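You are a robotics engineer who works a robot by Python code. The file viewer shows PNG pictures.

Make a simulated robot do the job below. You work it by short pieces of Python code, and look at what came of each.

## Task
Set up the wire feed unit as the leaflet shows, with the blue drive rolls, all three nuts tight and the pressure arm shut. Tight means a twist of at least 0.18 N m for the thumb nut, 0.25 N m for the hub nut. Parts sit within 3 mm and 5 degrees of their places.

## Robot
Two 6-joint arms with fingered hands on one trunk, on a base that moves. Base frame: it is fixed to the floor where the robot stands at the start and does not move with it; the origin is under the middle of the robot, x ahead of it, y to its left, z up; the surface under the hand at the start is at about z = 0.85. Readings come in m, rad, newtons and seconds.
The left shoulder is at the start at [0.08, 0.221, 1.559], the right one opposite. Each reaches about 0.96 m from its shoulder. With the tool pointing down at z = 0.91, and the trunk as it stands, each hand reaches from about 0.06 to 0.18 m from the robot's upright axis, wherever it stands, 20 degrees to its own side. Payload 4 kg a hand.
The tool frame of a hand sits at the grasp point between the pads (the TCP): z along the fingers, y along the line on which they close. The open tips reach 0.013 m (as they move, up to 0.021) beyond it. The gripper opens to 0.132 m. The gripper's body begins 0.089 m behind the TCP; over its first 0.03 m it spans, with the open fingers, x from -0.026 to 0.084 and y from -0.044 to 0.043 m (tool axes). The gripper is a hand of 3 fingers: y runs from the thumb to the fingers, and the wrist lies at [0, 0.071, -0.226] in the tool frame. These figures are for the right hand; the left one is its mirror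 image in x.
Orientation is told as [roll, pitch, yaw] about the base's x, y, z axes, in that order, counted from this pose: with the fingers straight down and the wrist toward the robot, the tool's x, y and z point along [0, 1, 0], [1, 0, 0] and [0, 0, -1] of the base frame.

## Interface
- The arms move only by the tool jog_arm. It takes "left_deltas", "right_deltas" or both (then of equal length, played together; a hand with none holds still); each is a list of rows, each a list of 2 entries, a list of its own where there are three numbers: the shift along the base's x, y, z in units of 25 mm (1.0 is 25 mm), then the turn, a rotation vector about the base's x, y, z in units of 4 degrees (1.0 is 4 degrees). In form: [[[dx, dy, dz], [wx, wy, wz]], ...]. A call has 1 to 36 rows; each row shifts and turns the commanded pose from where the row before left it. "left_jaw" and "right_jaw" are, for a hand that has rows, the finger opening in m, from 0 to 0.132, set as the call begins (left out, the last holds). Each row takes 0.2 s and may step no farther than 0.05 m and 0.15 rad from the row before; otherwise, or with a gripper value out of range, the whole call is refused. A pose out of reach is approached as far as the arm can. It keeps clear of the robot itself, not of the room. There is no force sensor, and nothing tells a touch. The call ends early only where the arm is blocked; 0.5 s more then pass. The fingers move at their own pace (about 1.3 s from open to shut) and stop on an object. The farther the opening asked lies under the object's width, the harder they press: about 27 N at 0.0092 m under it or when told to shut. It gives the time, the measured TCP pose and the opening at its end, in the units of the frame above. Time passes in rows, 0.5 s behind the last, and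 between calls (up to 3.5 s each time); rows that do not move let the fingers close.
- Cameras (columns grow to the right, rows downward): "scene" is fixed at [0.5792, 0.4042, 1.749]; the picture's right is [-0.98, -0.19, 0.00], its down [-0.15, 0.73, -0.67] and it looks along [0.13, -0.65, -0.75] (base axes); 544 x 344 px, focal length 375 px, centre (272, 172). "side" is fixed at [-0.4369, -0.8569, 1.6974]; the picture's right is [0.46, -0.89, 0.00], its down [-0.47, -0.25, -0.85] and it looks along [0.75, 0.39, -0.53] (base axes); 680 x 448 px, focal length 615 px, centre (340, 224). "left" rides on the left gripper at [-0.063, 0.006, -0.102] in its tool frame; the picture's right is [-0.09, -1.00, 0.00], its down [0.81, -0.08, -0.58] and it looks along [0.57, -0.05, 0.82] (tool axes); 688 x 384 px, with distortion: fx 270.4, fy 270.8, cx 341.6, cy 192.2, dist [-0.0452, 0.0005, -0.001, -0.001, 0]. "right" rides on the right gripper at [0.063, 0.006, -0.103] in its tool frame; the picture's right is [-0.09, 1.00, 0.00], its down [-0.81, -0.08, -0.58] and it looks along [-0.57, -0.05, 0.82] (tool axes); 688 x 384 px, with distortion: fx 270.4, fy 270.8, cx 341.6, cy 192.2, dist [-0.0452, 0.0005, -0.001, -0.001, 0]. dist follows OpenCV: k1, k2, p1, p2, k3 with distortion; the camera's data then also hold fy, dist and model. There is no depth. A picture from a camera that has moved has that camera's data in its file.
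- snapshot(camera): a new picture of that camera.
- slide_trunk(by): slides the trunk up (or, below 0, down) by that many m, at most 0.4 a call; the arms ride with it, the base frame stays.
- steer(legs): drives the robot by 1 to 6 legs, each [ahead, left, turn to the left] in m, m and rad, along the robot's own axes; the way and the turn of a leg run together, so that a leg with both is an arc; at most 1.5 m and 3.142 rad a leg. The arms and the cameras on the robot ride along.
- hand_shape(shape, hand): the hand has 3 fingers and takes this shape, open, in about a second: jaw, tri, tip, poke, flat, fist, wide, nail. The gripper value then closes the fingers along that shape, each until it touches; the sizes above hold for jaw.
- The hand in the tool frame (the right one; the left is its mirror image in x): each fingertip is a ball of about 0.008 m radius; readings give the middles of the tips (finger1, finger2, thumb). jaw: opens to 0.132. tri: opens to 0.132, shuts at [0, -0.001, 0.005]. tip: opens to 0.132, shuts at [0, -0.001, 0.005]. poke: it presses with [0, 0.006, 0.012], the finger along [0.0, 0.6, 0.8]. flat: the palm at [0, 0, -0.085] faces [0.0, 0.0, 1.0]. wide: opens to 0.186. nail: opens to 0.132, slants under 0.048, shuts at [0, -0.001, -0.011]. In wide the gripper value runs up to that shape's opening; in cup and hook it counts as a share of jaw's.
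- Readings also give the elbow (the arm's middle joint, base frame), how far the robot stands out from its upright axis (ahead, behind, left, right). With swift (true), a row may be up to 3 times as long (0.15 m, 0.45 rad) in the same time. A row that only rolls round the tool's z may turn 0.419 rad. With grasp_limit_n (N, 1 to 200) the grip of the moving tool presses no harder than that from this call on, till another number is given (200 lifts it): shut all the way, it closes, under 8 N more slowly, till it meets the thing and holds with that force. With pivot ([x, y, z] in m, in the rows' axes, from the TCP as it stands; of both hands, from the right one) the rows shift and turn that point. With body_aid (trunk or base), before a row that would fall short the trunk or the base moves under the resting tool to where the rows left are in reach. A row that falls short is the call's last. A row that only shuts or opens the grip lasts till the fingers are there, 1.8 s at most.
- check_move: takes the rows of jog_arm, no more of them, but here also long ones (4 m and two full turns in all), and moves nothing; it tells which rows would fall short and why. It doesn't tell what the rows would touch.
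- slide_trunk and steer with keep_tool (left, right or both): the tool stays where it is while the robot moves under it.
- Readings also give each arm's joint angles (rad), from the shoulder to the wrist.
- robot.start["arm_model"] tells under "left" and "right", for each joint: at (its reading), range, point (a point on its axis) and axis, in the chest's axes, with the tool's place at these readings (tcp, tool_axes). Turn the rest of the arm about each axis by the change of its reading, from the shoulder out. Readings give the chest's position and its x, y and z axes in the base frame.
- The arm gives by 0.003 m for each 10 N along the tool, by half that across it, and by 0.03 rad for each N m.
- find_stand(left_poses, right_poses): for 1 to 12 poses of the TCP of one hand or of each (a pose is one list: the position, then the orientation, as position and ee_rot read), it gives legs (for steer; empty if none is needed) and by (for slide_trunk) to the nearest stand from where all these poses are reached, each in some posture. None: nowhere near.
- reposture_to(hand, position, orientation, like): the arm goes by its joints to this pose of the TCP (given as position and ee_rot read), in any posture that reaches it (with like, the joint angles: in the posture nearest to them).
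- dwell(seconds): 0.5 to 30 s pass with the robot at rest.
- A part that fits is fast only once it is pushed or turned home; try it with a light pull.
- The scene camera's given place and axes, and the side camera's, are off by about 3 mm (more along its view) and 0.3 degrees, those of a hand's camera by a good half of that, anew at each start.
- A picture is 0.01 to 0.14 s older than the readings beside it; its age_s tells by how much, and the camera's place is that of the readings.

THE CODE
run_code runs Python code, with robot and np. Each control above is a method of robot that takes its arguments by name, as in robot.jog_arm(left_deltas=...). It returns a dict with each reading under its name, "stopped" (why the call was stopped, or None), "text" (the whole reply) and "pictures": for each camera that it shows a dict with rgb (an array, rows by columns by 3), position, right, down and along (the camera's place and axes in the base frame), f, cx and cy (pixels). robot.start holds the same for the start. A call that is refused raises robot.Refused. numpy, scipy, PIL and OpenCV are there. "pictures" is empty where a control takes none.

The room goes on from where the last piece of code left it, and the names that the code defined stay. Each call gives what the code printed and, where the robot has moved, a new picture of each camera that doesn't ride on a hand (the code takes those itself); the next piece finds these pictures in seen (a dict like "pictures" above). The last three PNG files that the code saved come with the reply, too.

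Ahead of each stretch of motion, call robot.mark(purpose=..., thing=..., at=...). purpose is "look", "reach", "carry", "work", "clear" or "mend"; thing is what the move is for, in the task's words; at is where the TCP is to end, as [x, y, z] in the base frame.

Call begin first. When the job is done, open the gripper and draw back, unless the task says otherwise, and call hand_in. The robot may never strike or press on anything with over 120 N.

Request:
begin()

```text
The code runs in /workdir/runs/start0.
time_s: 0.0
left_position: [0.5996, 0.2211, 0.9432]
left_ee_rot: [0.0, 0.0, 0.001]
left_opening: 0.132
left_shape: jaw
left_fingertips: [[-0.0123, 0.0745, 0.0045], [0.0123, 0.0742, 0.0047], [0.0002, -0.075, 0.0042]]
left_joint angles: [0.0, 0.674, 0.0, 0.654, 0.0, -2.023, 0.0]
left_elbow: [0.3443, 0.2229, 1.2881]
right_position: [0.6009, -0.2202, 0.9426]
right_ee_rot: [0.0, 0.0, 0.0]
right_opening: 0.1319
right_shape: jaw
right_fingertips: [[0.0123, 0.0743, 0.0051], [-0.0122, 0.0739, 0.0046], [0.0004, -0.075, 0.0036]]
right_joint angles: [0.0, 0.675, 0.0, 0.651, 0.0, -2.023, 0.0]
right_elbow: [0.3433, -0.2193, 1.2896]
trunk travel left (down, up): [-0.811, 0.029]
robot x, y, heading: [0.0012, 0.0015, 0.002]
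stands out: [0.726, 0.29, 0.292, 0.293]
chest position: [0.0063, -0.0004, 1.5585]
chest axes: [[1.0, 0.0, -0.0036], [0.0, 1.0, 0.0], [0.0036, 0.0, 1.0]]
at 0 s; pictures: scene, side
```

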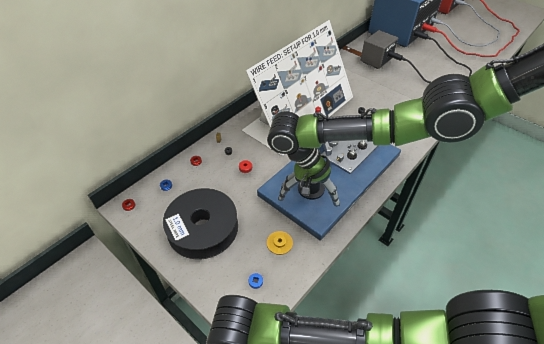

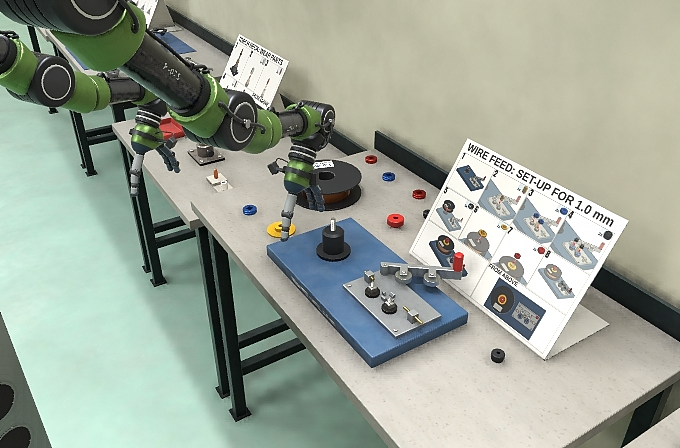

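```python
import numpy as np, cv2, os
from PIL import Image
print(os.getcwd())
print(robot.start.keys())
print(robot.start['arm_model'])
def save(p,name,scale=1,box=None):
    im=Image.fromarray(np.asarray(p['rgb']).astype(np.uint8))
    if box: im=im.crop(box)
    if scale!=1: im=im.resize((int(im.width*scale),int(im.height*scale)),Image.LANCZOS)
    im.save(name)
P0=robot.start['pictures']
for k in P0: print(k,{a:b for a,b in P0[k].items() if a!='rgb'})
r=robot.snapshot(camera='right'); print(r['text']); pr=r['pictures']['right']
print({a:b for a,b in pr.items() if a!='rgb'})
l=robot.snapshot(camera='left'); pl=l['pictures']['left']
save(P0['side'],'a.png',4,(400,120,640,380))
save(pr,'b.png',2); save(pl,'c.png',2)
```

```text
/workdir/runs/start0
dict_keys(['stopped', 'text', 'time_s', 'left_position', 'left_ee_rot', 'left_opening', 'left_shape', 'left_fingertips', 'left_joint angles', 'left_elbow', 'right_position', 'right_ee_rot', 'right_opening', 'right_shape', 'right_fingertips', 'right_joint angles', 'right_elbow', 'trunk travel left (down, up)', 'robot x, y, heading', 'stands out', 'chest position', 'chest axes', 'pictures', 'arm_model'])
{'left': {'at': [0.0, 0.67405, 0.0, 0.65537, 0.00017, -2.02353, 0.00035], 'range': [[-1.8675, 1.8675], [-1.15192, 2.16421], [0.0, 0.0], [0.03491, 2.56563], [-2.86234, 2.86234], [-2.00713, 2.00713], [-3.00197, 3.00197]], 'point': [[0.074, 0.2209, 0.104], [0.0744, 0.2209, 0.0004], [0.1449, 0.2209, -0.0872], [0.3391, 0.2209, -0.268], [0.4365, 0.2209, -0.3306], [0.6625, 0.2209, -0.3855], [0.6179, 0.2209, -0.4394]], 'axis': [[-0.0036, 0.0, 1.0], [0.0, -1.0, 0.0], [0.0, 0.0, 0.0], [0.0, -1.0, 0.0], [-0.9718, 0.0, 0.2357], [0.0001, -1.0, 0.0003], [0.637, 0.0003, 0.7708]], 'slides': [False, False, False, False, False, False, False], 'tcp':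 [0.5935, 0.2208, -0.6116], 'tool_axes': [[-0.0003, 1.0, -0.0001], [1.0, 0.0003, 0.0075], [0.0075, -0.0001, -1.0]]}, 'right': {'at': [0.0, 0.67597, 0.0, 0.65188, 0.0, -2.02353, 0.0], 'range': [[-1.8675, 1.8675], [-1.15192, 2.16421], [0.0, 0.0], [0.03491, 2.56563], [-2.86234, 2.86234], [-2.00713, 2.00713], [-3.00197, 3.00197]], 'point': [[0.074, -0.2208, 0.104], [0.0744, -0.2208, 0.0004], [0.1451, -0.2208, -0.0871], [0.3396, -0.2208, -0.2674], [0.4369, -0.2208, -0.3302], [0.6629, -0.2208, -0.3854], [0.6182, -0.2208, -0.4393]], 'axis': [[0.0036, 0.0, -1.0], [0.0, -1.0, 0.0], [0.0, 0.0, 0.0], [0.0, -1.0, 0.0], [0.9715, 0.0, -0.2371], [0.0, -1.0, 0.0001], [-0.6382, -0.0001, -0.7699]], 'slides': [False, False, False, False, False, False, False], 'tcp': [0.5935, -0.2208, -0.6114], 'tool_axes': [[0.0, 1.0, -0.0001], [1.0, 0.0, 0.006], [0.006, -0.0001, -1.0]]}}
scene {'position': array([0.5792, 0.4042, 1.749 ]), 'right': array([-0.9809, -0.1948,  0.    ]), 'down': array([-0.1454,  0.732 , -0.6656]), 'along': array([ 0.1296, -0.6528, -0.7463]), 'f': 375.0, 'cx': 272.0, 'cy': 172.0, 'age_s': 0.1}
right {'position': array([ 0.606 , -0.1575,  1.0442]), 'right': array([ 9.958e-01, -9.110e-02,  7.000e-04]), 'down': array([-0.0749, -0.8144,  0.5754]), 'along': array([-0.0519, -0.5731, -0.8179]), 'f': 270.4, 'cx': 341.6, 'cy': 192.2, 'fy': 270.8, 'dist': array([-0.0452,  0.0005, -0.001 , -0.001 ,  0.    ]), 'model': 'radial', 'age_s': 0.088}
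left {'position': array([0.6064, 0.1581, 1.045 ]), 'right': array([-0.9956, -0.0943, -0.002 ]), 'down': array([-0.0784,  0.8149,  0.5742]), 'along': array([-0.0525,  0.5717, -0.8187]), 'f': 270.4, 'cx': 341.6, 'cy': 192.2, 'fy': 270.8, 'dist': array([-0.0452,  0.0005, -0.001 , -0.001 ,  0.    ]), 'model': 'radial', 'age_s': 0.099}
side {'position': array([-0.4369, -0.8569,  1.6974]), 'right': array([ 0.4611, -0.8873,  0.    ]), 'down': array([-0.4734, -0.246 , -0.8458]), 'along': array([ 0.7505,  0.39  , -0.5335]), 'f': 615.4, 'cx': 340.0, 'cy': 224.0, 'age_s': 0.098}
taken
{'position': array([ 0.606 , -0.1575,  1.0442]), 'right': array([ 9.958e-01, -9.110e-02,  7.000e-04]), 'down': array([-0.0749, -0.8144,  0.5754]), 'along': array([-0.0519, -0.5731, -0.8179]), 'f': 270.4, 'cx': 341.6, 'cy': 192.2, 'fy': 270.8, 'dist': array([-0.0452,  0.0005, -0.001 , -0.001 ,  0.    ]), 'model': 'radial', 'age_s': 0.088}
at 0 s; pictures: a.png, b.png, c.png
```

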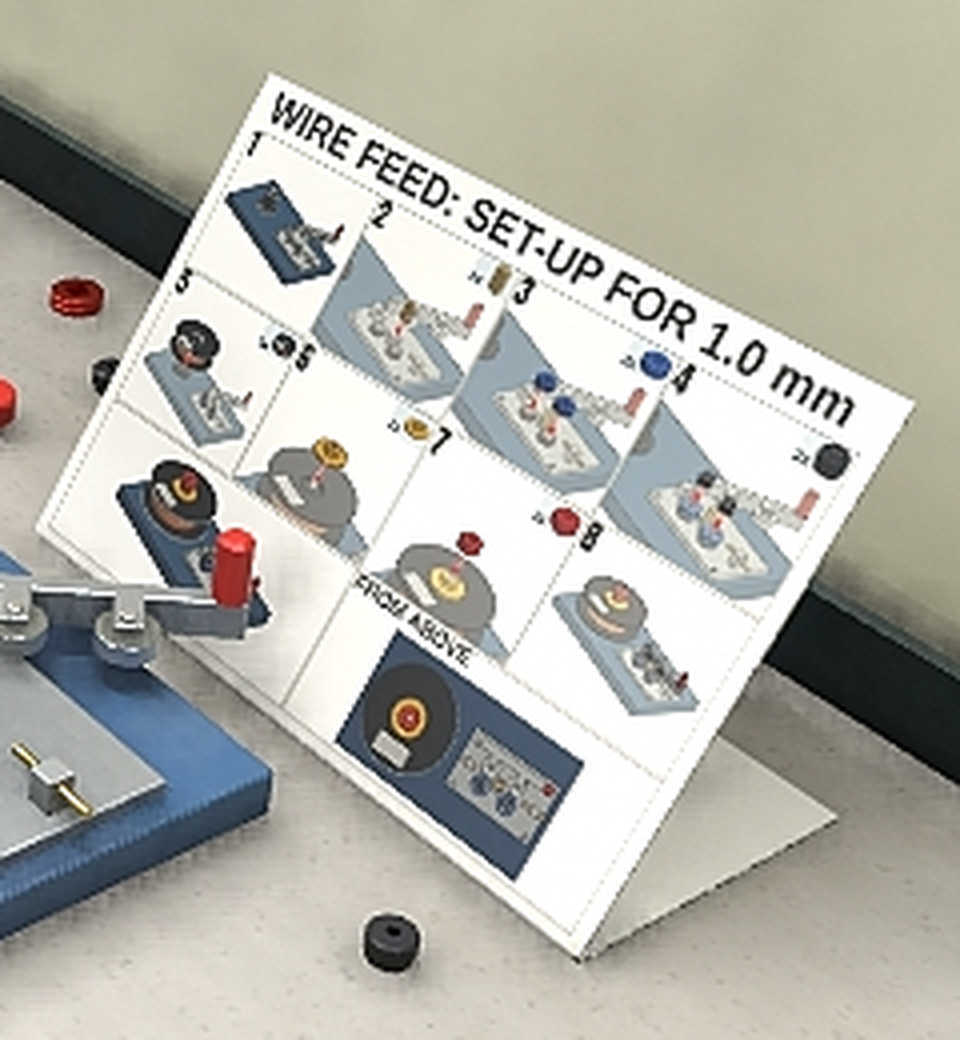

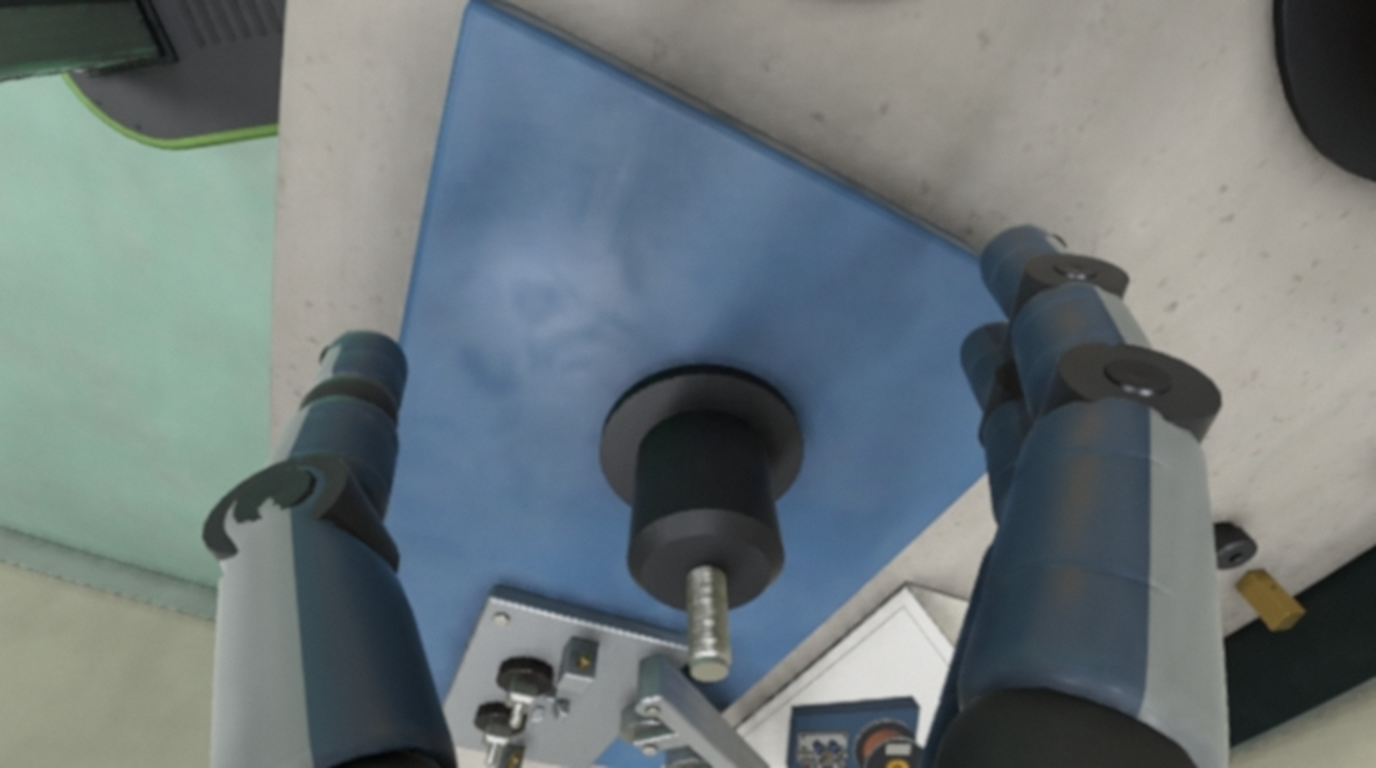

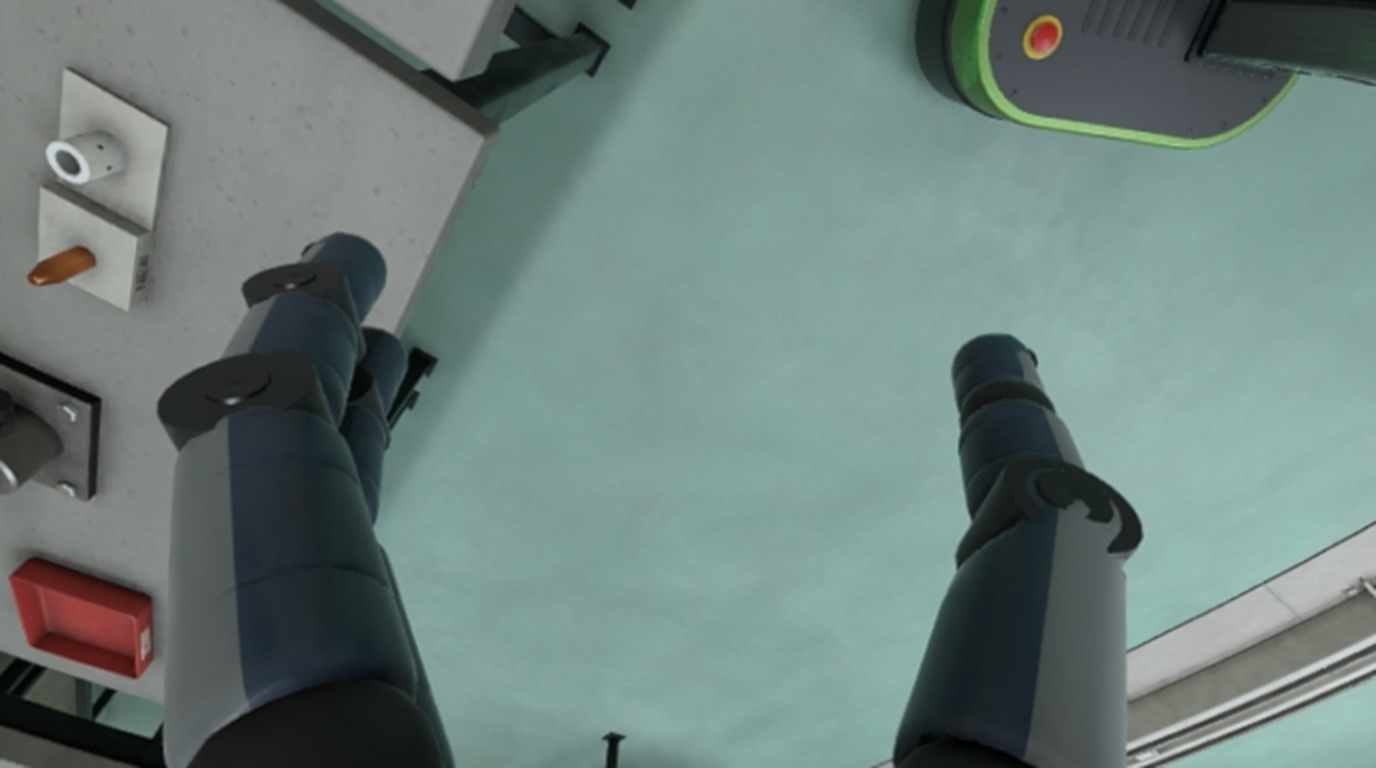

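```python
def snap(cam,n=1):
    ps=[robot.snapshot(camera=cam)['pictures'][cam] for i in range(n)]
    p=dict(ps[0]); p['rgb']=np.mean([np.asarray(q['rgb']).astype(float) for q in ps],0).round().astype(np.uint8)
    return p
S0=snap('scene',6); D0=snap('side',6)
save(S0,'a.png',4,(90,10,420,310))
save(D0,'b.png',5,(230,140,500,380))
save(D0,'c.png',7,(410,135,630,365))
```

```text
at 0 s; pictures: a.png, b.png, c.png
```

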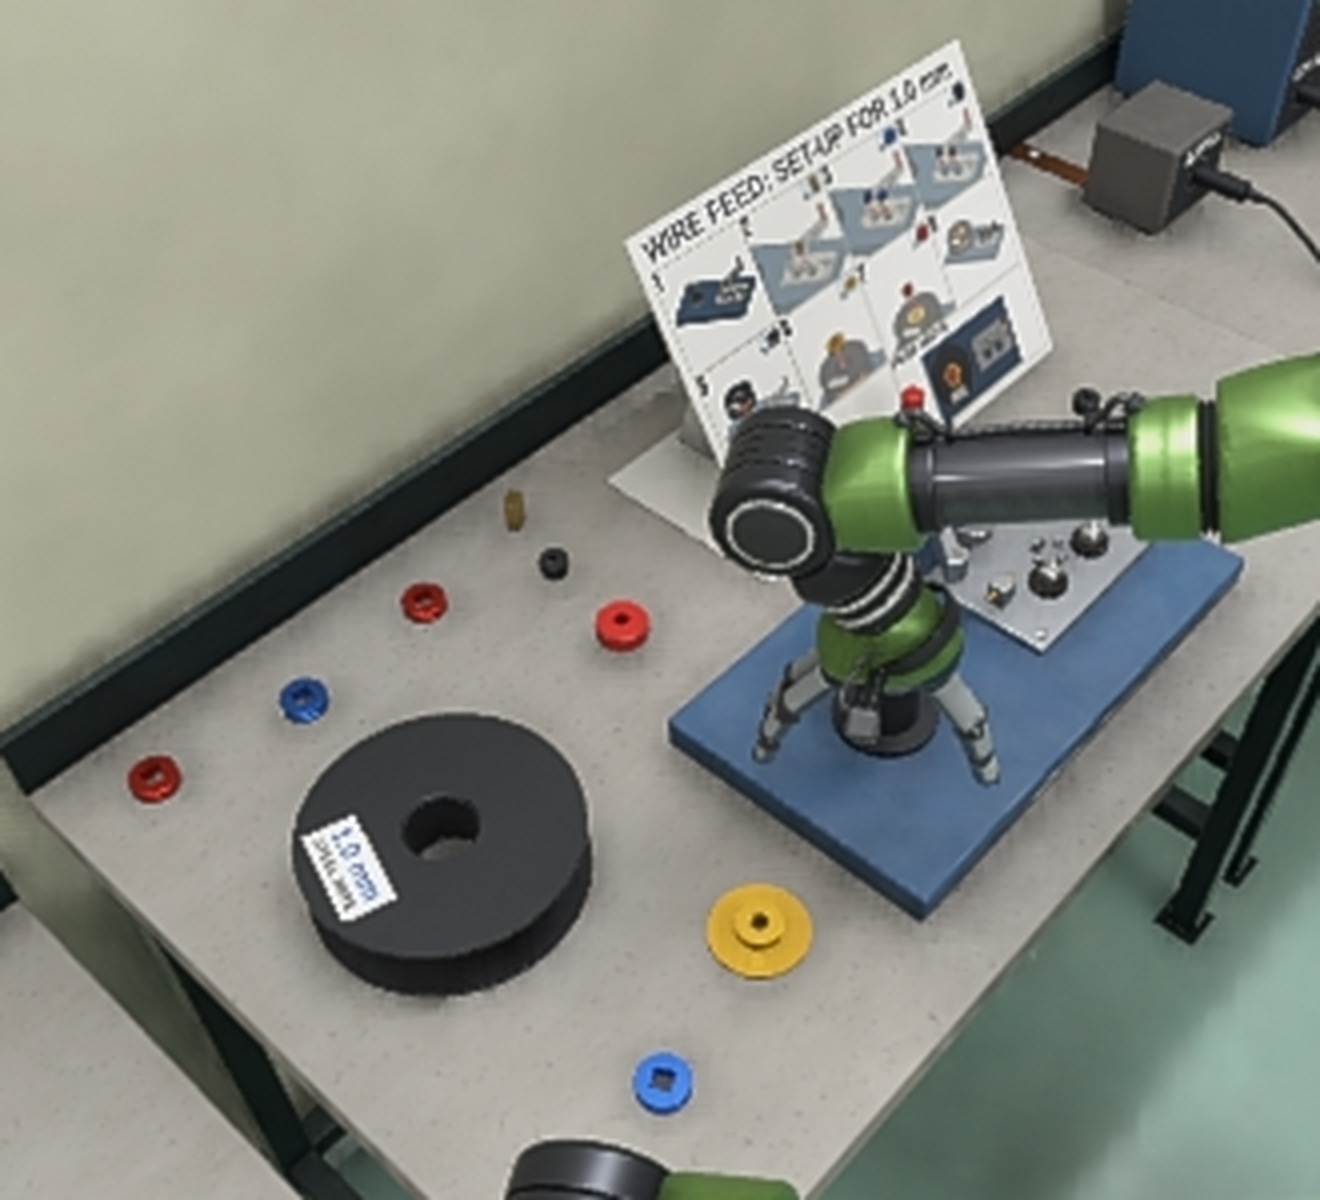

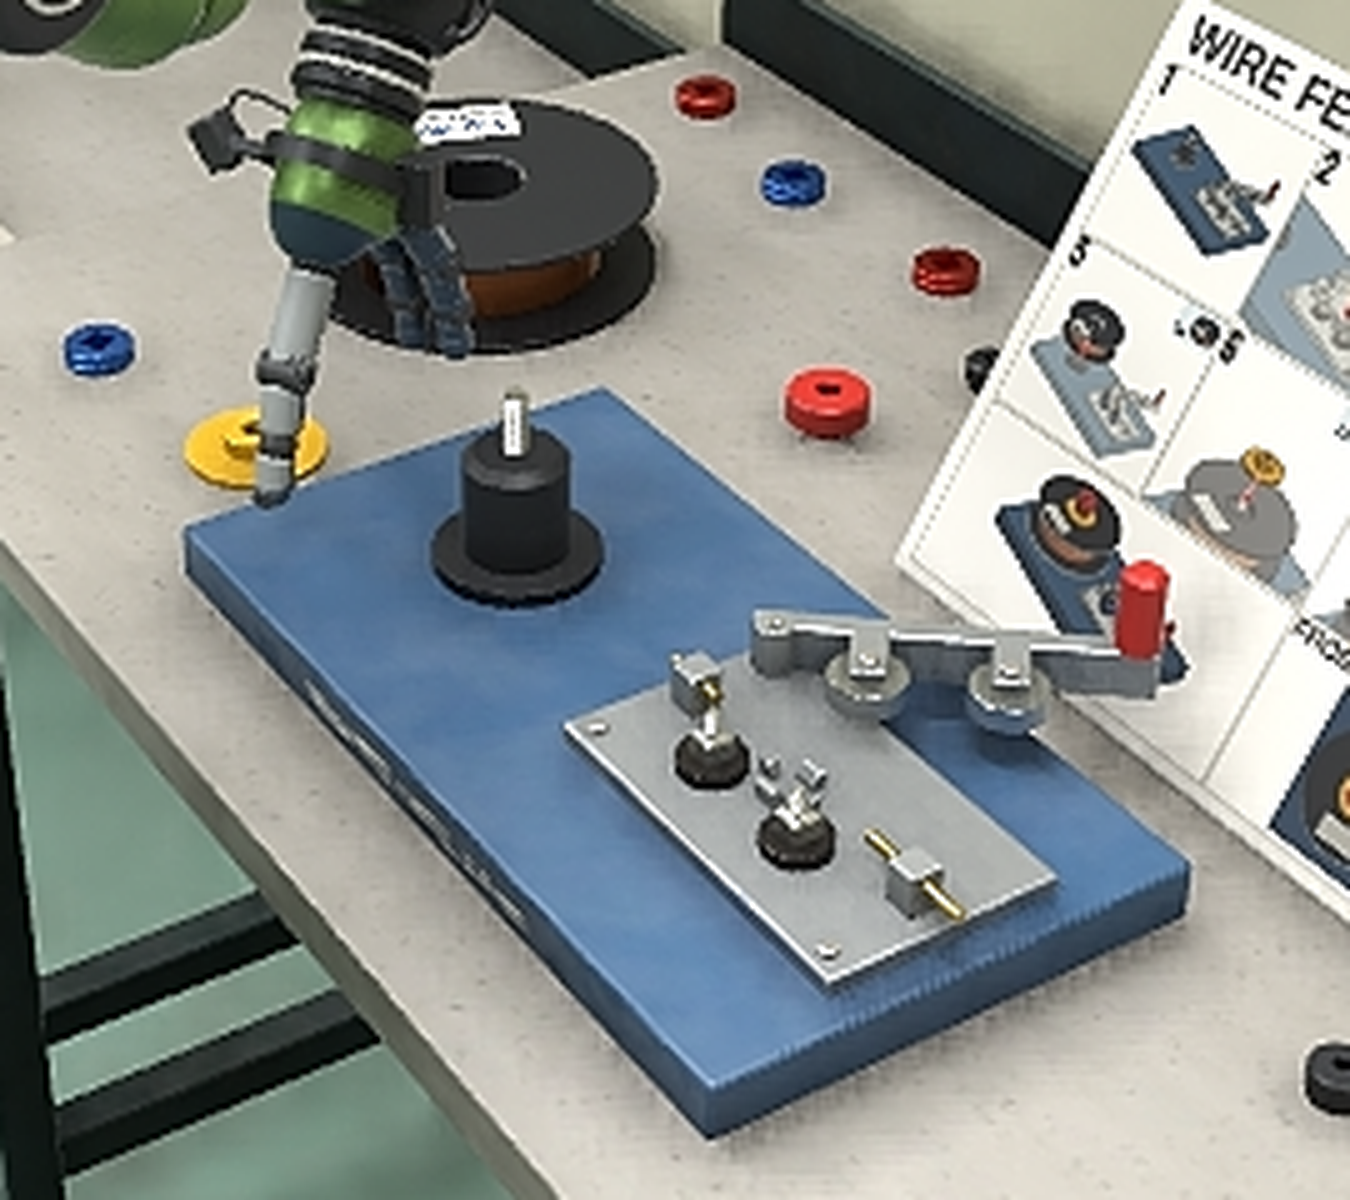

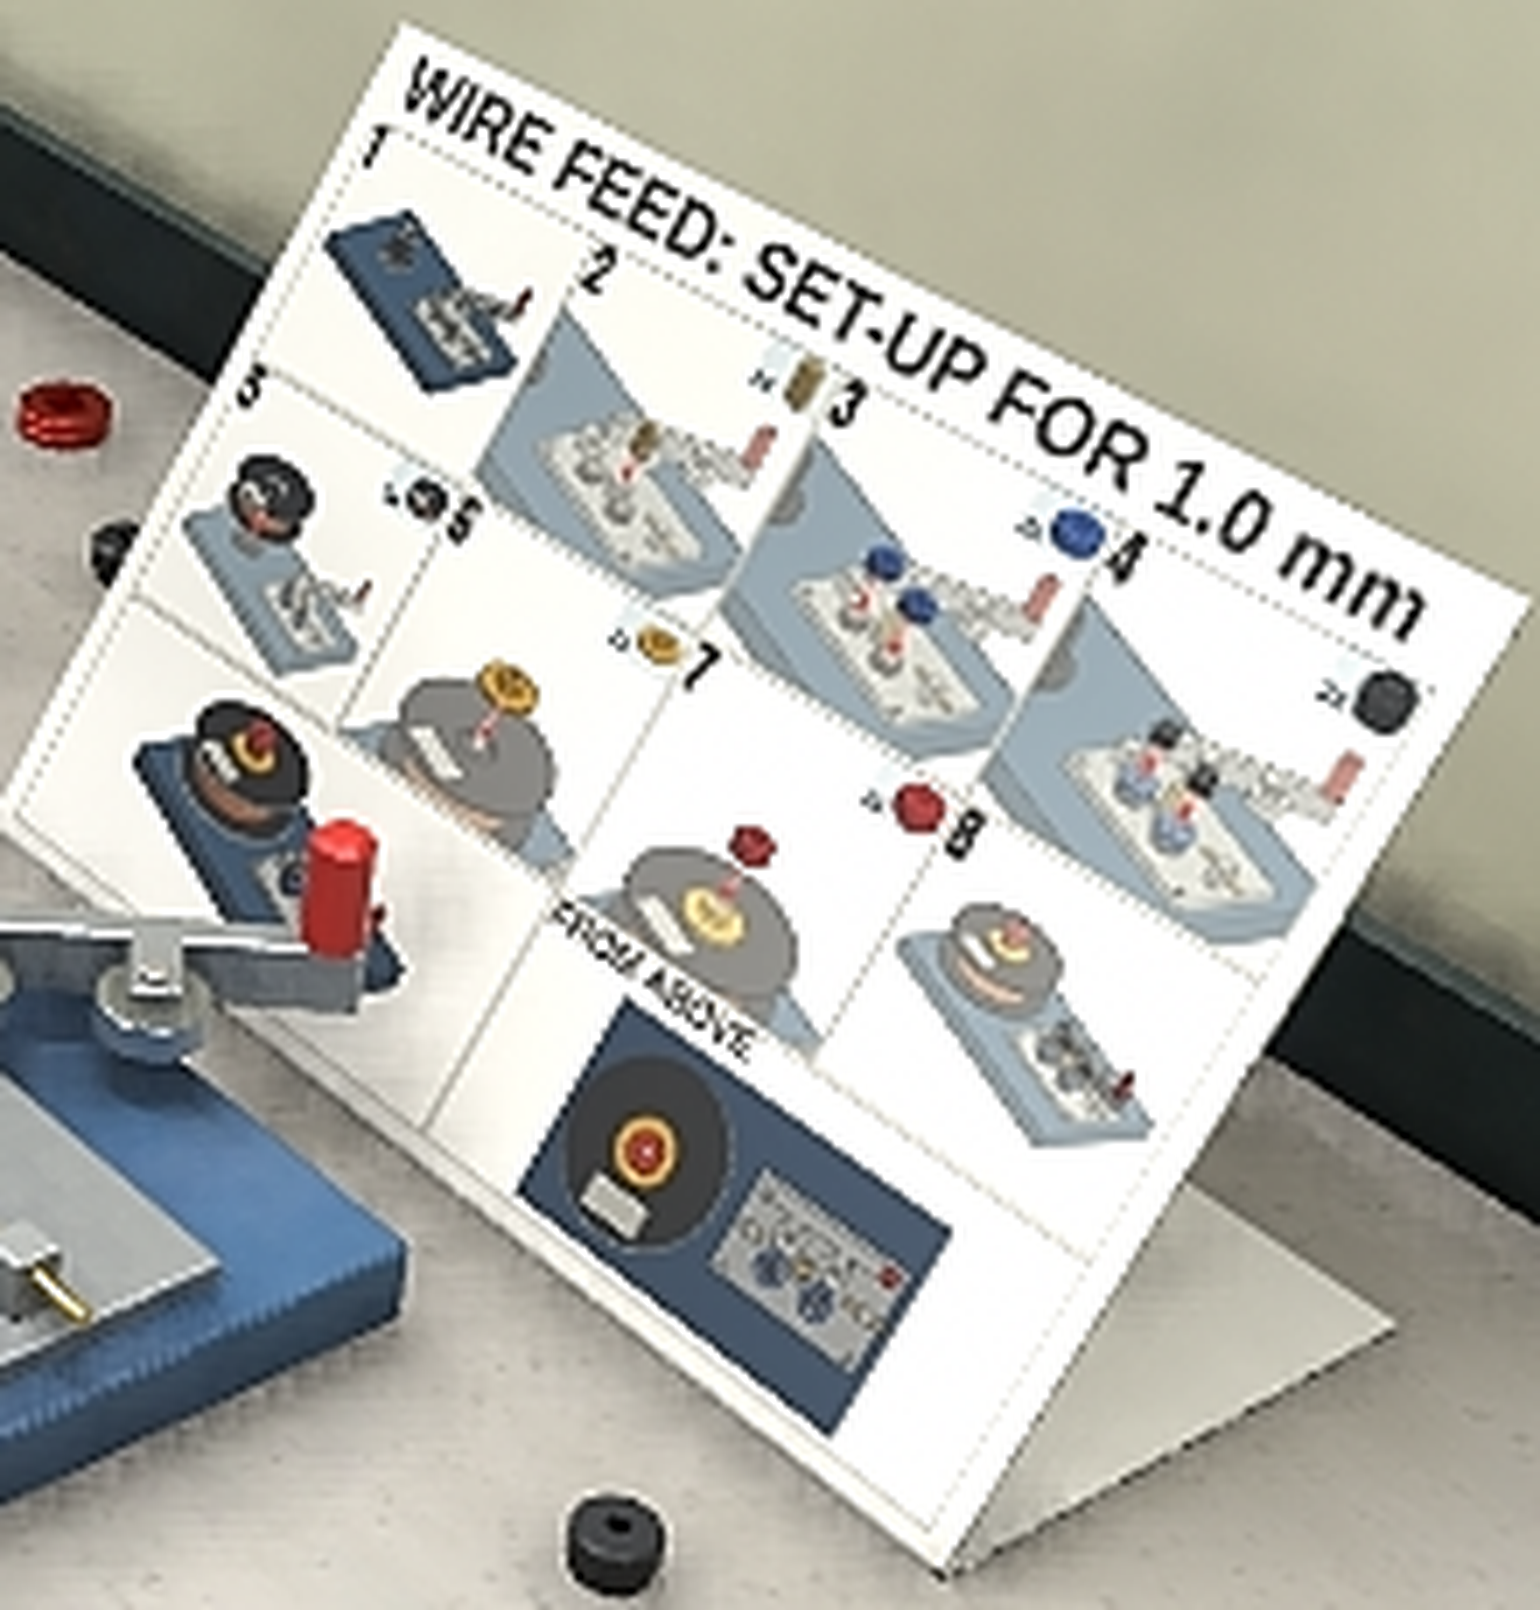

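```python
def Rm(p): return np.array([p['right'],p['down'],p['along']],float)
def KD(p):
    K=np.array([[p['f'],0,p['cx']],[0,p.get('fy',p['f']),p['cy']],[0,0,1.]])
    return K,np.array(p.get('dist',np.zeros(5)),float)
def ray(p,uv):
    K,D=KD(p)
    n=cv2.undistortPointsIter(np.array([[uv]],float),K,D,None,None,(3,50,1e-10))[0,0]
    d=Rm(p).T@np.array([n[0],n[1],1.]); return np.array(p['position'],float),d/np.linalg.norm(d)
def proj(p,X):
    K,D=KD(p); X=np.atleast_2d(np.array(X,float))
    Xc=(X-np.array(p['position']))@Rm(p).T
    return cv2.projectPoints(Xc,np.zeros(3),np.zeros(3),K,D)[0][:,0,:].squeeze()
def onz(p,uv,z):
    o,d=ray(p,uv); return o+d*(z-o[2])/d[2]
def tri(*obs):
    A=np.zeros((3,3));b=np.zeros(3);rs=[]
    for p,uv in obs:
        o,d=ray(p,uv);M=np.eye(3)-np.outer(d,d);A+=M;b+=M@o;rs.append((o,M))
    X=np.linalg.solve(A,b)
    return X,[round(float(np.linalg.norm(M@(X-o))),4) for o,M in rs]
np.set_printoptions(precision=4,suppress=True)
sc=lambda u,v:(90+u/4-.5,10+v/4-.5)
sd=lambda u,v:(230+u/5-.5,140+v/5-.5)
sd7=lambda u,v:(410+u/7-.5,135+v/7-.5)
pairs={'red1':(sc(154,773),sd(706,90)),'blue1':(sc(303,695),sd(793,176)),'red2':(sc(424,598),sd(946,263)),'hubnut':(sc(622,619),sd(828,389)),
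'blue2':(sc(663,1078),sd(99,342)),'spoolhole':(sc(441,827),sd(481,179)),'corner1':(sc(922,905),sd(187,530)),'corner2':(sc(670,723),sd(603,389)),'corner3':(sc(1243,562),sd(712,1085)),
'plate1':(sc(1042,650),sd(564,723)),'knob':(sc(912,392),sd(1143,570)),'nut2':(sc(1086,398),sd7(618,1522)),'lfTL':(sc(626,240),sd7(402,22)),'lfTR':(sc(958,40),sd7(1530,597)),'lfBR':(sc(1053,347),sd7(945,1577))}
for k,(a,b) in pairs.items(): print(k,*tri((S0,a),(D0,b)))
for k,a in {'guide':sc(514,525),'nut1':sc(554,568),'yellow':sc(759,932),'t1':sc(30,795),'t2':sc(820,1190),'t3':sc(1310,610)}.items(): print(k,onz(S0,a,0.83),onz(S0,a,0.85))
print('stud',tri((pr,(710/2,665/2)),(D0,sd(515,392))))
```

```text
red1 [ 1.1166 -0.1595  0.8698] [0.0054, 0.0054]
blue1 [ 1.0389 -0.2515  0.8689] [0.0053, 0.0053]
red2 [ 0.9825 -0.3677  0.8688] [0.0047, 0.0047]
hubnut [ 0.8169 -0.368   0.8778] [0.0052, 0.0052]
blue2 [ 0.6991 -0.0016  0.8667] [0.0058, 0.0058]
spoolhole [ 0.8825 -0.1305  0.9093] [0.0042, 0.0042]
corner1 [ 0.5549 -0.1514  0.8798] [0.0048, 0.0048]
corner2 [ 0.7559 -0.2697  0.8824] [0.0044, 0.0044]
corner3 [ 0.3346 -0.5267  0.8813] [0.0042, 0.0042]
plate1 [ 0.4905 -0.3853  0.8936] [0.0052, 0.0052]
knob [ 0.6203 -0.591   0.9597] [0.0054, 0.0054]
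nut2 [ 0.4676 -0.7289  0.8699] [0.0046, 0.0046]
lfTL [ 0.8393 -0.5214  1.1217] [0.0047, 0.0047]
lfTR [ 0.6299 -0.8842  1.1204] [0.0034, 0.0034]
lfBR [ 0.5001 -0.8121  0.86  ] [0.0059, 0.0059]
guide [ 0.9556 -0.508   0.83  ] [ 0.9474 -0.4882  0.85  ]
nut1 [ 0.9062 -0.4631  0.83  ] [ 0.8991 -0.4442  0.85  ]
yellow [ 0.667  -0.1431  0.83  ] [ 0.6651 -0.1312  0.85  ]
t1 [ 1.2291 -0.1526  0.83  ] [ 1.215  -0.1405  0.85  ]
t2 [0.5964 0.0304 0.83  ] [0.596  0.0386 0.85  ]
t3 [ 0.2691 -0.5389  0.83  ] [ 0.2759 -0.5184  0.85  ]
stud (array([ 0.6   , -0.2993,  0.9713]), [0.0003, 0.0003])
at 0 s; pictures: none, as the robot has not moved
```

```python
from scipy.spatial.transform import Rotation as Rot
from scipy.optimize import least_squares
AM=robot.start['arm_model']
R0=np.array([[0,1,0],[1,0,0],[0,0,-1.]]).T
def Rtool(rpy): return Rot.from_euler('xyz',rpy).as_matrix()@R0
def rodr(a,t):
    a=np.array(a,float);n=np.linalg.norm(a)
    if n<1e-6: return np.eye(3)
    a=a/n;K=np.array([[0,-a[2],a[1]],[a[2],0,-a[0]],[-a[1],a[0],0]])
    return np.eye(3)+np.sin(t)*K+(1-np.cos(t))*K@K
def fk(h,q,full=False):
    m=AM[h];R=np.eye(3);t=np.zeros(3);pts=[];axs=[]
    for i in range(7):
        p=np.array(m['point'][i]);pts.append(R@p+t);axs.append(R@np.array(m['axis'][i]))
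        Ri=rodr(m['axis'][i],q[i]-m['at'][i]);ti=p-Ri@p
        t=R@ti+t;R=R@Ri
    P=R@np.array(m['tcp'])+t;RR=R@np.array(m['tool_axes']).T
    return (P,RR,np.array(pts),np.array(axs)) if full else (P,RR)
def ik(h,P,R,q0,it=40):
    q=np.array(q0,float);rg=np.array(AM[h]['range'])
    for k in range(it):
        p,r,pts,axs=fk(h,q,True)
        e=np.r_[P-p,0.3*Rot.from_matrix(R@r.T).as_rotvec()]
        if np.linalg.norm(e)<2e-4: break
        J=np.vstack([np.cross(axs,p-pts).T,0.3*axs.T])
        dq=J.T@np.linalg.solve(J@J.T+1e-4*np.eye(6),e)
        dq*=min(1,0.4/np.abs(dq).max())
        q=np.clip(q+dq,rg[:,0],rg[:,1])
    return q,np.linalg.norm(e)
def tochest(P,R,stand):
    x,y,hd,zc=stand;Rz=rodr([0,0,1],hd)
    c=np.array([x,y,zc])+Rz@np.array([0.0063,0,0])
    return Rz.T@(np.array(P)-c),Rz.T@R
def yawrange(h,P,stand,y0=None):
    out=''
    for yaw in range(-180,181,15):
        ok=False
        for q0 in ([0,.6,0,.8,0,-1.5,np.radians(yaw)*s] for s in (1,-1)):
            q,e=ik(h,*tochest(P,Rtool([0,0,np.radians(yaw)+stand[2]]),stand),q0)
            if e<1e-3 and q[5]<0: ok=True;break
        out+=('#' if ok else '.') if yaw else ('0' if ok else 'o')
    return out
for zc in (1.58,1.5,1.4,1.3,1.2):
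    print('zc',zc)
    for d in (0.3,0.4,0.5,0.6,0.7,0.8,0.85):
        print('  ',d,yawrange('right',[d,-0.22,0.9],(0,0,0,zc)))
print(onz(S0,sc(1185,930),0),onz(S0,sc(1240,875),0),onz(D0,(240,416),0),onz(D0,(224,394),0))
```

```text
zc 1.58
   0.3 .#########..o...########.
   0.4 .#########..o..#########.
   0.5 .##########.o.##########.
   0.6 .########...o...########.
   0.7 .##.........o.........##.
   0.8 ............o............
   0.85 ............o............
zc 1.5
   0.3 .#######....o....#######.
   0.4 .#######....o....#######.
   0.5 .#######....o....#######.
   0.6 .#########..o..#########.
   0.7 .#####......o......#####.
   0.8 ............o............
   0.85 ............o............
zc 1.4
   0.3 .#####......o......#####.
   0.4 .#####......o......#####.
   0.5 .######.....o.....######.
   0.6 .#######....o....#######.
   0.7 .########...o...########.
   0.8 .##.........o.........##.
   0.85 ............o............
zc 1.3
   0.3 ............o............
   0.4 .####.......o.......####.
   0.5 .####.......o.......####.
   0.6 .#####......o......#####.
   0.7 .#######....o....#######.
   0.8 .####.......o.......####.
   0.85 ............o............
zc 1.2
   0.3 ............o............
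   0.4 ............o............
   0.5 .##.........o.........##.
   0.6 .####.......o.......####.
   0.7 .#####......o......#####.
   0.8 .#####......o......#####.
   0.85 .##.........o.........##.
[ 0.1873 -0.7515  0.    ] [ 0.1126 -0.8551  0.    ] [0.6868 0.1168 0.    ] [ 0.742   0.2257 -0.    ]
at 0 s; pictures: none, as the robot has not moved
```

```python
from scipy.spatial.transform import Slerp
from scipy.interpolate import PchipInterpolator
D2R=np.pi/180
def RY(yaw,tx=0,ty=0):
    # tool straight down at yaw (deg), then tilted about its own x and y (deg)
    return Rtool([0,0,yaw*D2R])@rodr([1,0,0],tx*D2R)@rodr([0,1,0],ty*D2R)
CMD={'right':np.array([0.6005,-0.2206,0.943,0,0,0.]),'left':np.array([0.6,0.2208,0.943,0,0,0.])}  # x y z yaw tx ty
LAST=dict(robot.start)
def plan(h,wps,v=0.035,w=7.5,ease=True,hold=0,start=None,n=None):
    W=np.array([CMD[h] if start is None else start]+[list(p)+[0]*(6-len(p)) for p in wps],float)
    d=np.diff(W,axis=0)
    seg=np.maximum(np.maximum(np.linalg.norm(d[:,:3],axis=1)/v,np.linalg.norm(d[:,3:],axis=1)/w),1e-6)
    s=np.r_[0,np.cumsum(seg)]
    f=PchipInterpolator(s,W,axis=0) if len(W)>2 else (lambda t:W[0]+np.outer(t/s[-1],d[0]))
    ss=np.linspace(0,s[-1],400);F=f(ss);dd=np.diff(F,axis=0)
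    L=np.r_[0,np.cumsum(np.maximum(np.maximum(np.linalg.norm(dd[:,:3],axis=1)/v,np.linalg.norm(dd[:,3:],axis=1)/w),1e-9))]
    if n is None: n=max(1,int(np.ceil(L[-1]+(1 if ease and L[-1]>2 else 0)-1e-6)))
    st=np.ones(n)
    if ease and n>=4: st[0]=st[-1]=0.5
    t=np.r_[0,np.cumsum(st)]/st.sum()*L[-1]
    Q=f(np.interp(t,L,ss));Q[-1]=W[-1]
    return np.vstack([Q]+[Q[-1:]]*hold)
def rows(Q):
    out=[]
    for a,b in zip(Q[:-1],Q[1:]):
        rv=Rot.from_matrix(RY(*b[3:])@RY(*a[3:]).T).as_rotvec()
        out.append([[float(x) for x in (b[:3]-a[:3])/0.025],[float(x) for x in rv/D2R/4]])
    return out
def stand():
    c=LAST['chest position'];x,y,hd=LAST['robot x, y, heading'];return (x,y,hd,c[2])
def mycheck(h,Q,st=None,q=None,show=True):
    st=st or stand();q=np.array(LAST[h+'_joint angles']) if q is None else q;worst=0
    for p in Q:
        q,e=ik(h,*tochest(p[:3],RY(*p[3:]),st),q);worst=max(worst,e)
        if show: print(p.round(3),q.round(2),'%.4f'%e)
    return worst,q
def meas(h='right',r=None):
    r=r or LAST;return np.array(r[h+'_position']),Rtool(r[h+'_ee_rot'])
def report(h='right'):
    r=LAST;P,R=meas(h);c=CMD[h]
    print('t %.1f'%r['time_s'],'stopped',r['stopped'],'| cmd',c.round(4),'\n  err mm',((P-c[:3])*1e3).round(1),'deg',(Rot.from_matrix(R@RY(*c[3:]).T).as_rotvec()/D2R).round(2),'open',r[h+'_opening'],'chest',r['chest position'],'\n  q',r[h+'_joint angles'],'tips',r[h+'_fingertips'])
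LOG=[]
def run(h,Q,jaw=None,quiet=False,**kw):
    global LAST
    R=rows(Q)
    for i in range(0,len(R),36):
        a={h+'_deltas':R[i:i+36]}
        if jaw is not None and i==0: a[h+'_jaw']=float(jaw)
        LAST=robot.jog_arm(**a,**kw);CMD[h]=Q[min(i+36,len(R))].copy();LOG.append((CMD[h].copy(),{k:v for k,v in LAST.items() if k!='pictures'}))
        if LAST['stopped']: print(LAST['text']);break
    if not quiet: report(h)
    return LAST
def chk(h,Q):
    R=rows(Q)
    r=robot.check_move(**{h+'_deltas':R[:36]});print(len(R),'rows:',r['text'])
Q=plan('right',[[0.60,-0.22,0.975,25,-4,0],[0.56,-0.27,1.01,52,-3,0],[0.45,-0.43,1.0,60,0,0]])
mycheck('right',Q);chk('right',Q)
```

```text
[ 0.6   -0.221  0.943  0.     0.     0.   ] [ 0.    0.69  0.    0.62 -0.   -2.01 -0.  ] 0.0002
[ 0.6   -0.22   0.948  3.535 -0.888  0.   ] [-0.    0.66  0.    0.69 -0.04 -2.01 -0.06] 0.0098
[ 0.6   -0.22   0.957 10.651 -2.463  0.   ] [-0.02  0.6   0.    0.82 -0.12 -2.01 -0.19] 0.0241
[ 0.6   -0.22   0.966 17.852 -3.582  0.   ] [-0.03  0.57  0.    0.91 -0.19 -2.01 -0.33] 0.0321
[ 0.6   -0.22   0.975 25.125 -4.     0.   ] [-0.04  0.54  0.    0.98 -0.27 -2.01 -0.47] 0.0361
[ 0.596 -0.225  0.985 32.414 -3.908  0.   ] [-0.04  0.51  0.    1.06 -0.35 -2.01 -0.62] 0.0399
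[ 0.588 -0.235  0.995 39.7   -3.698  0.   ] [-0.04  0.47  0.    1.16 -0.44 -2.01 -0.79] 0.0411
[ 0.575 -0.251  1.005 46.982 -3.381  0.   ] [-0.02  0.42  0.    1.27 -0.52 -2.01 -0.97] 0.0365
[ 0.555 -0.276  1.01  52.786 -2.883  0.   ] [ 0.02  0.35  0.    1.38 -0.59 -2.01 -1.14] 0.0251
[ 0.536 -0.304  1.01  55.581 -2.355  0.   ] [ 0.07  0.29  0.    1.46 -0.63 -2.01 -1.25] 0.0123
[ 0.516 -0.331  1.009 57.494 -1.829  0.   ] [ 0.13  0.24  0.    1.53 -0.66 -2.   -1.34] 0.0000
[ 0.497 -0.36   1.007 58.784 -1.305  0.   ] [ 0.19  0.2   0.    1.58 -0.69 -1.96 -1.42] 0.0000
[ 0.478 -0.388  1.005 59.58  -0.782  0.   ] [ 0.25  0.17  0.    1.61 -0.7  -1.91 -1.49] 0.0000
[ 0.459 -0.416  1.002 59.955 -0.26   0.   ] [ 0.32  0.14  0.    1.64 -0.71 -1.86 -1.55] 0.0000
[ 0.45 -0.43  1.   60.    0.    0.  ] [ 0.36  0.13  0.    1.65 -0.72 -1.84 -1.58] 0.0000
14 rows: right hand would fall short: row 1, 2, 3, 4, 5, 6, 7, 8, 9, 10, 11, 12, 13, 14 (row 1: joint 5 at its end (1 is at the shoulder); short by 0.004 m and 0.052 rad; another posture of the arm reaches the last pose; with body_aid the robot looks for a place from which the rows are in reach)
right fingertips at the last pose, as now bent (base frame): [[0.474, -0.36, 0.996], [0.495, -0.372, 0.996], [0.41, -0.495, 0.997]]
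at 0 s; pictures: scene, side
```

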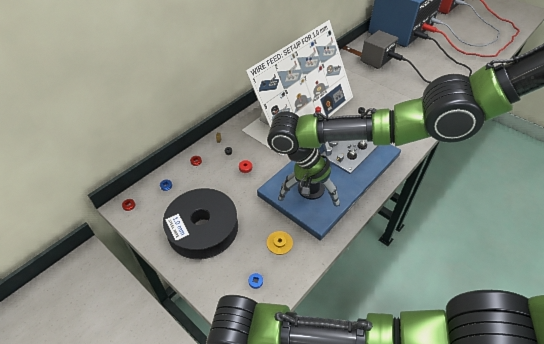

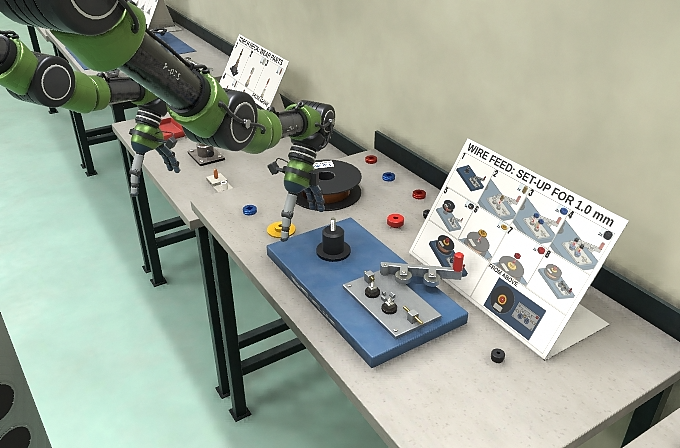

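```python
Q=plan('right',[[0.60,-0.22,0.972,20,-14,0],[0.555,-0.27,1.008,52,-11,0],[0.46,-0.425,1.0,66,0,0]])
print(mycheck('right',Q,show=False));chk('right',Q)
```

```text
(np.float64(0.019625833984826948), array([ 0.3373,  0.1306,  0.    ,  1.6441, -0.7155, -1.7823, -1.6424]))
14 rows: right hand would fall short: row 1, 2, 3, 4, 5, 6, 7, 8, 9, 10, 11, 12, 13, 14 (row 1: joint 5 at its end (1 is at the shoulder); short by 0.004 m and 0.052 rad; another posture of the arm reaches the last pose; with body_aid the robot looks for a place from which the rows are in reach)
right fingertips at the last pose, as now bent (base frame): [[0.477, -0.353, 0.996], [0.499, -0.362, 0.996], [0.427, -0.494, 0.997]]
at 0 s; pictures: scene, side
```

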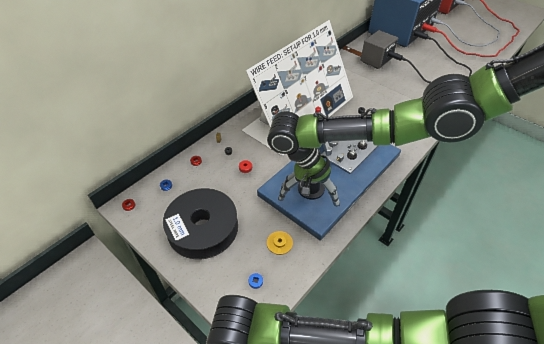

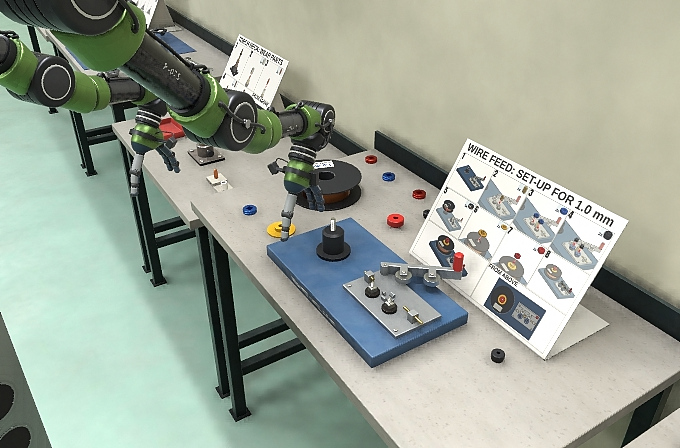

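```python
import copy
AM0=copy.deepcopy(AM)
def freeq(h,p,st=None,q=None):
    st=st or stand();q=np.array(LAST[h+'_joint angles']) if q is None else q
    rg=AM[h]['range'];AM[h]['range']=[[-4,4],[-4,4],[0,0],[0.035,4],[-4,4],[-4,4],[-4,4]]
    q,e=ik(h,*tochest(np.array(p[:3]),RY(*p[3:]),st),q);AM[h]['range']=rg
    return q,e
for p in ([0.6,-0.22,0.943,0,0,0],[0.61,-0.22,0.943,0,0,0],[0.6,-0.22,0.953,0,0,0],[0.6,-0.22,0.943,0,-5,0],[0.6,-0.22,0.943,0,5,0],[0.6,-0.22,0.943,10,0,0],[0.6,-0.22,0.943,30,0,0],[0.6,-0.22,0.943,60,0,0],[0.63,-0.22,0.97,0,-5,0],[0.64,-0.22,0.98,20,-8,0],[0.64,-0.24,1.0,50,-5,0],[0.6,-0.3,1.0,66,-5,0]):
    q,e=freeq('right',p);print(p,q.round(2),round(e,4))
for p in ([0.61,-0.22,0.943,0,0,0],[0.62,-0.22,0.95,0,-4,0],[0.46,-0.425,1.0,66,0,0],[0.46,-0.425,1.0,80,0,0]):
    chk('right',plan('right',[p],n=1))
```

```text
[0.6, -0.22, 0.943, 0, 0, 0] [ 0.    0.68  0.    0.62 -0.   -2.01 -0.  ] 0.0001
[0.61, -0.22, 0.943, 0, 0, 0] [ 0.    0.76  0.    0.49 -0.   -1.95 -0.  ] 0.0002
[0.6, -0.22, 0.953, 0, 0, 0] [ 0.    0.66  0.    0.69 -0.   -2.06 -0.  ] 0.0001
[0.6, -0.22, 0.943, 0, -5, 0] [ 0.    0.57  0.    0.83 -0.   -2.02 -0.  ] 0.0001
[0.6, -0.22, 0.943, 0, 5, 0] [ 0.    0.93  0.    0.11 -0.   -1.83 -0.  ] 0.005
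[0.6, -0.22, 0.943, 10, 0, 0] [-0.02  0.68  0.    0.63 -0.11 -2.   -0.17] 0.0
[0.6, -0.22, 0.943, 30, 0, 0] [-0.06  0.64  0.    0.71 -0.32 -1.97 -0.49] 0.0
[0.6, -0.22, 0.943, 60, 0, 0] [-0.11  0.53  0.    0.89 -0.57 -1.84 -0.98] 0.0001
[0.63, -0.22, 0.97, 0, -5, 0] [ 0.    0.68  0.    0.73 -0.   -2.02 -0.  ] 0.0
[0.64, -0.22, 0.98, 20, -8, 0] [-0.02  0.65  0.    0.83 -0.19 -2.   -0.36] 0.0
[0.64, -0.24, 1.0, 50, -5, 0] [-0.03  0.62  0.    0.93 -0.48 -1.94 -0.93] 0.0
[0.6, -0.3, 1.0, 66, -5, 0] [ 0.07  0.44  0.    1.22 -0.59 -1.85 -1.33] 0.0
1 rows: every row is in reach
right fingertips at the last pose, as now bent (base frame): [[0.682, -0.208, 0.939], [0.682, -0.232, 0.939], [0.533, -0.22, 0.94]]
1 rows: every row is in reach
right fingertips at the last pose, as now bent (base frame): [[0.692, -0.208, 0.951], [0.692, -0.232, 0.951], [0.543, -0.22, 0.942]]
1 rows: right hand would fall short: row 1 (row 1: joint 5 at its end (1 is at the shoulder); short by 0.253 m and 1.152 rad; another posture of the arm reaches the last pose; with body_aid the robot looks for a place from which the rows are in reach)
right fingertips at the last pose, as now bent (base frame): [[0.477, -0.353, 0.996], [0.499, -0.363, 0.996], [0.427, -0.494, 0.997]]
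1 rows: right hand would fall short: row 1 (row 1: joint 5 at its end (1 is at the shoulder); short by 0.253 m and 1.379 rad; another posture of the arm reaches the last pose; with body_aid the robot looks for a place from which the rows are in reach)
right fingertips at the last pose, as now bent (base frame): [[0.459, -0.35, 0.996], [0.483, -0.354, 0.996], [0.445, -0.499, 0.997]]
at 0 s; pictures: scene, side
```

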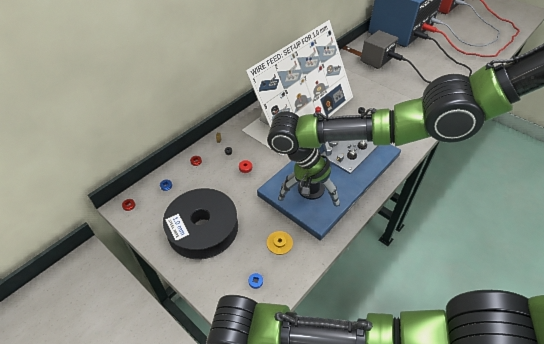

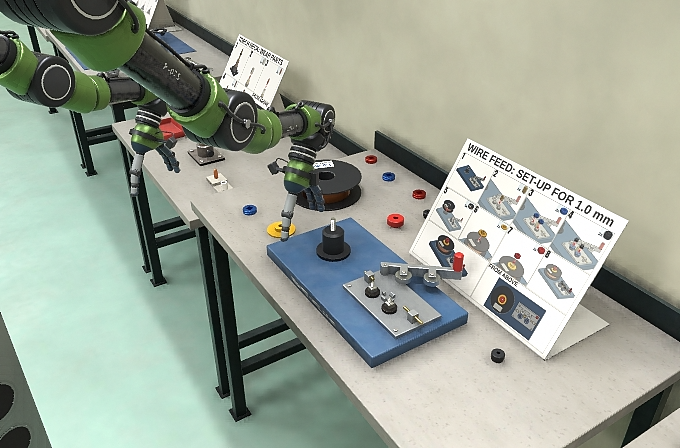

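```python
Q=plan('right',[[0.625,-0.217,0.956,14,-2,0],[0.648,-0.215,1.0,52,-1,0],[0.60,-0.30,1.018,72,0,0],[0.46,-0.425,1.0,70,0,0]])
print(mycheck('right',Q,show=False))
r=robot.check_move(right_deltas=rows(Q));print(r['text'])
V={}
def look(name,cam='right',n=3):
    p=snap(cam,n);p['tcp']=meas(cam);p['cmd']=CMD[cam].copy();p['tips']=np.array(LAST[cam+'_fingertips']);p['q']=LAST[cam+'_joint angles'];V[name]=p;return p
if 'every row is in reach' in r['text']:
    robot.mark(purpose='look',thing='guide seat and drive shafts of the wire feed unit',at=[0.46,-0.425,1.0])
    run('right',Q)
    p=look('plate1');save(p,'a.png',2)
```

```text
(np.float64(0.00017955838818841836), array([ 0.3367,  0.1175,  0.    ,  1.6605, -0.7115, -1.7405, -1.6967]))
every row is in reach
right fingertips at the last pose, as now bent (base frame): [[0.472, -0.352, 0.996], [0.495, -0.36, 0.996], [0.432, -0.496, 0.997]]
t 4.8 stopped None | cmd [ 0.46  -0.425  1.    70.     0.     0.   ] 
  err mm [-0.3 -0.3  2.1] deg [ 0.02  0.23 -0.16] open 0.1319 chest [0.0035, -0.0004, 1.5587] 
  q [0.33, 0.119, 0.0, 1.676, -0.712, -1.758, -1.702] tips [[0.0123, 0.0743, 0.0051], [-0.0122, 0.0739, 0.0046], [0.0004, -0.075, 0.0036]]
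at 5 s; pictures: scene, side, a.png
```

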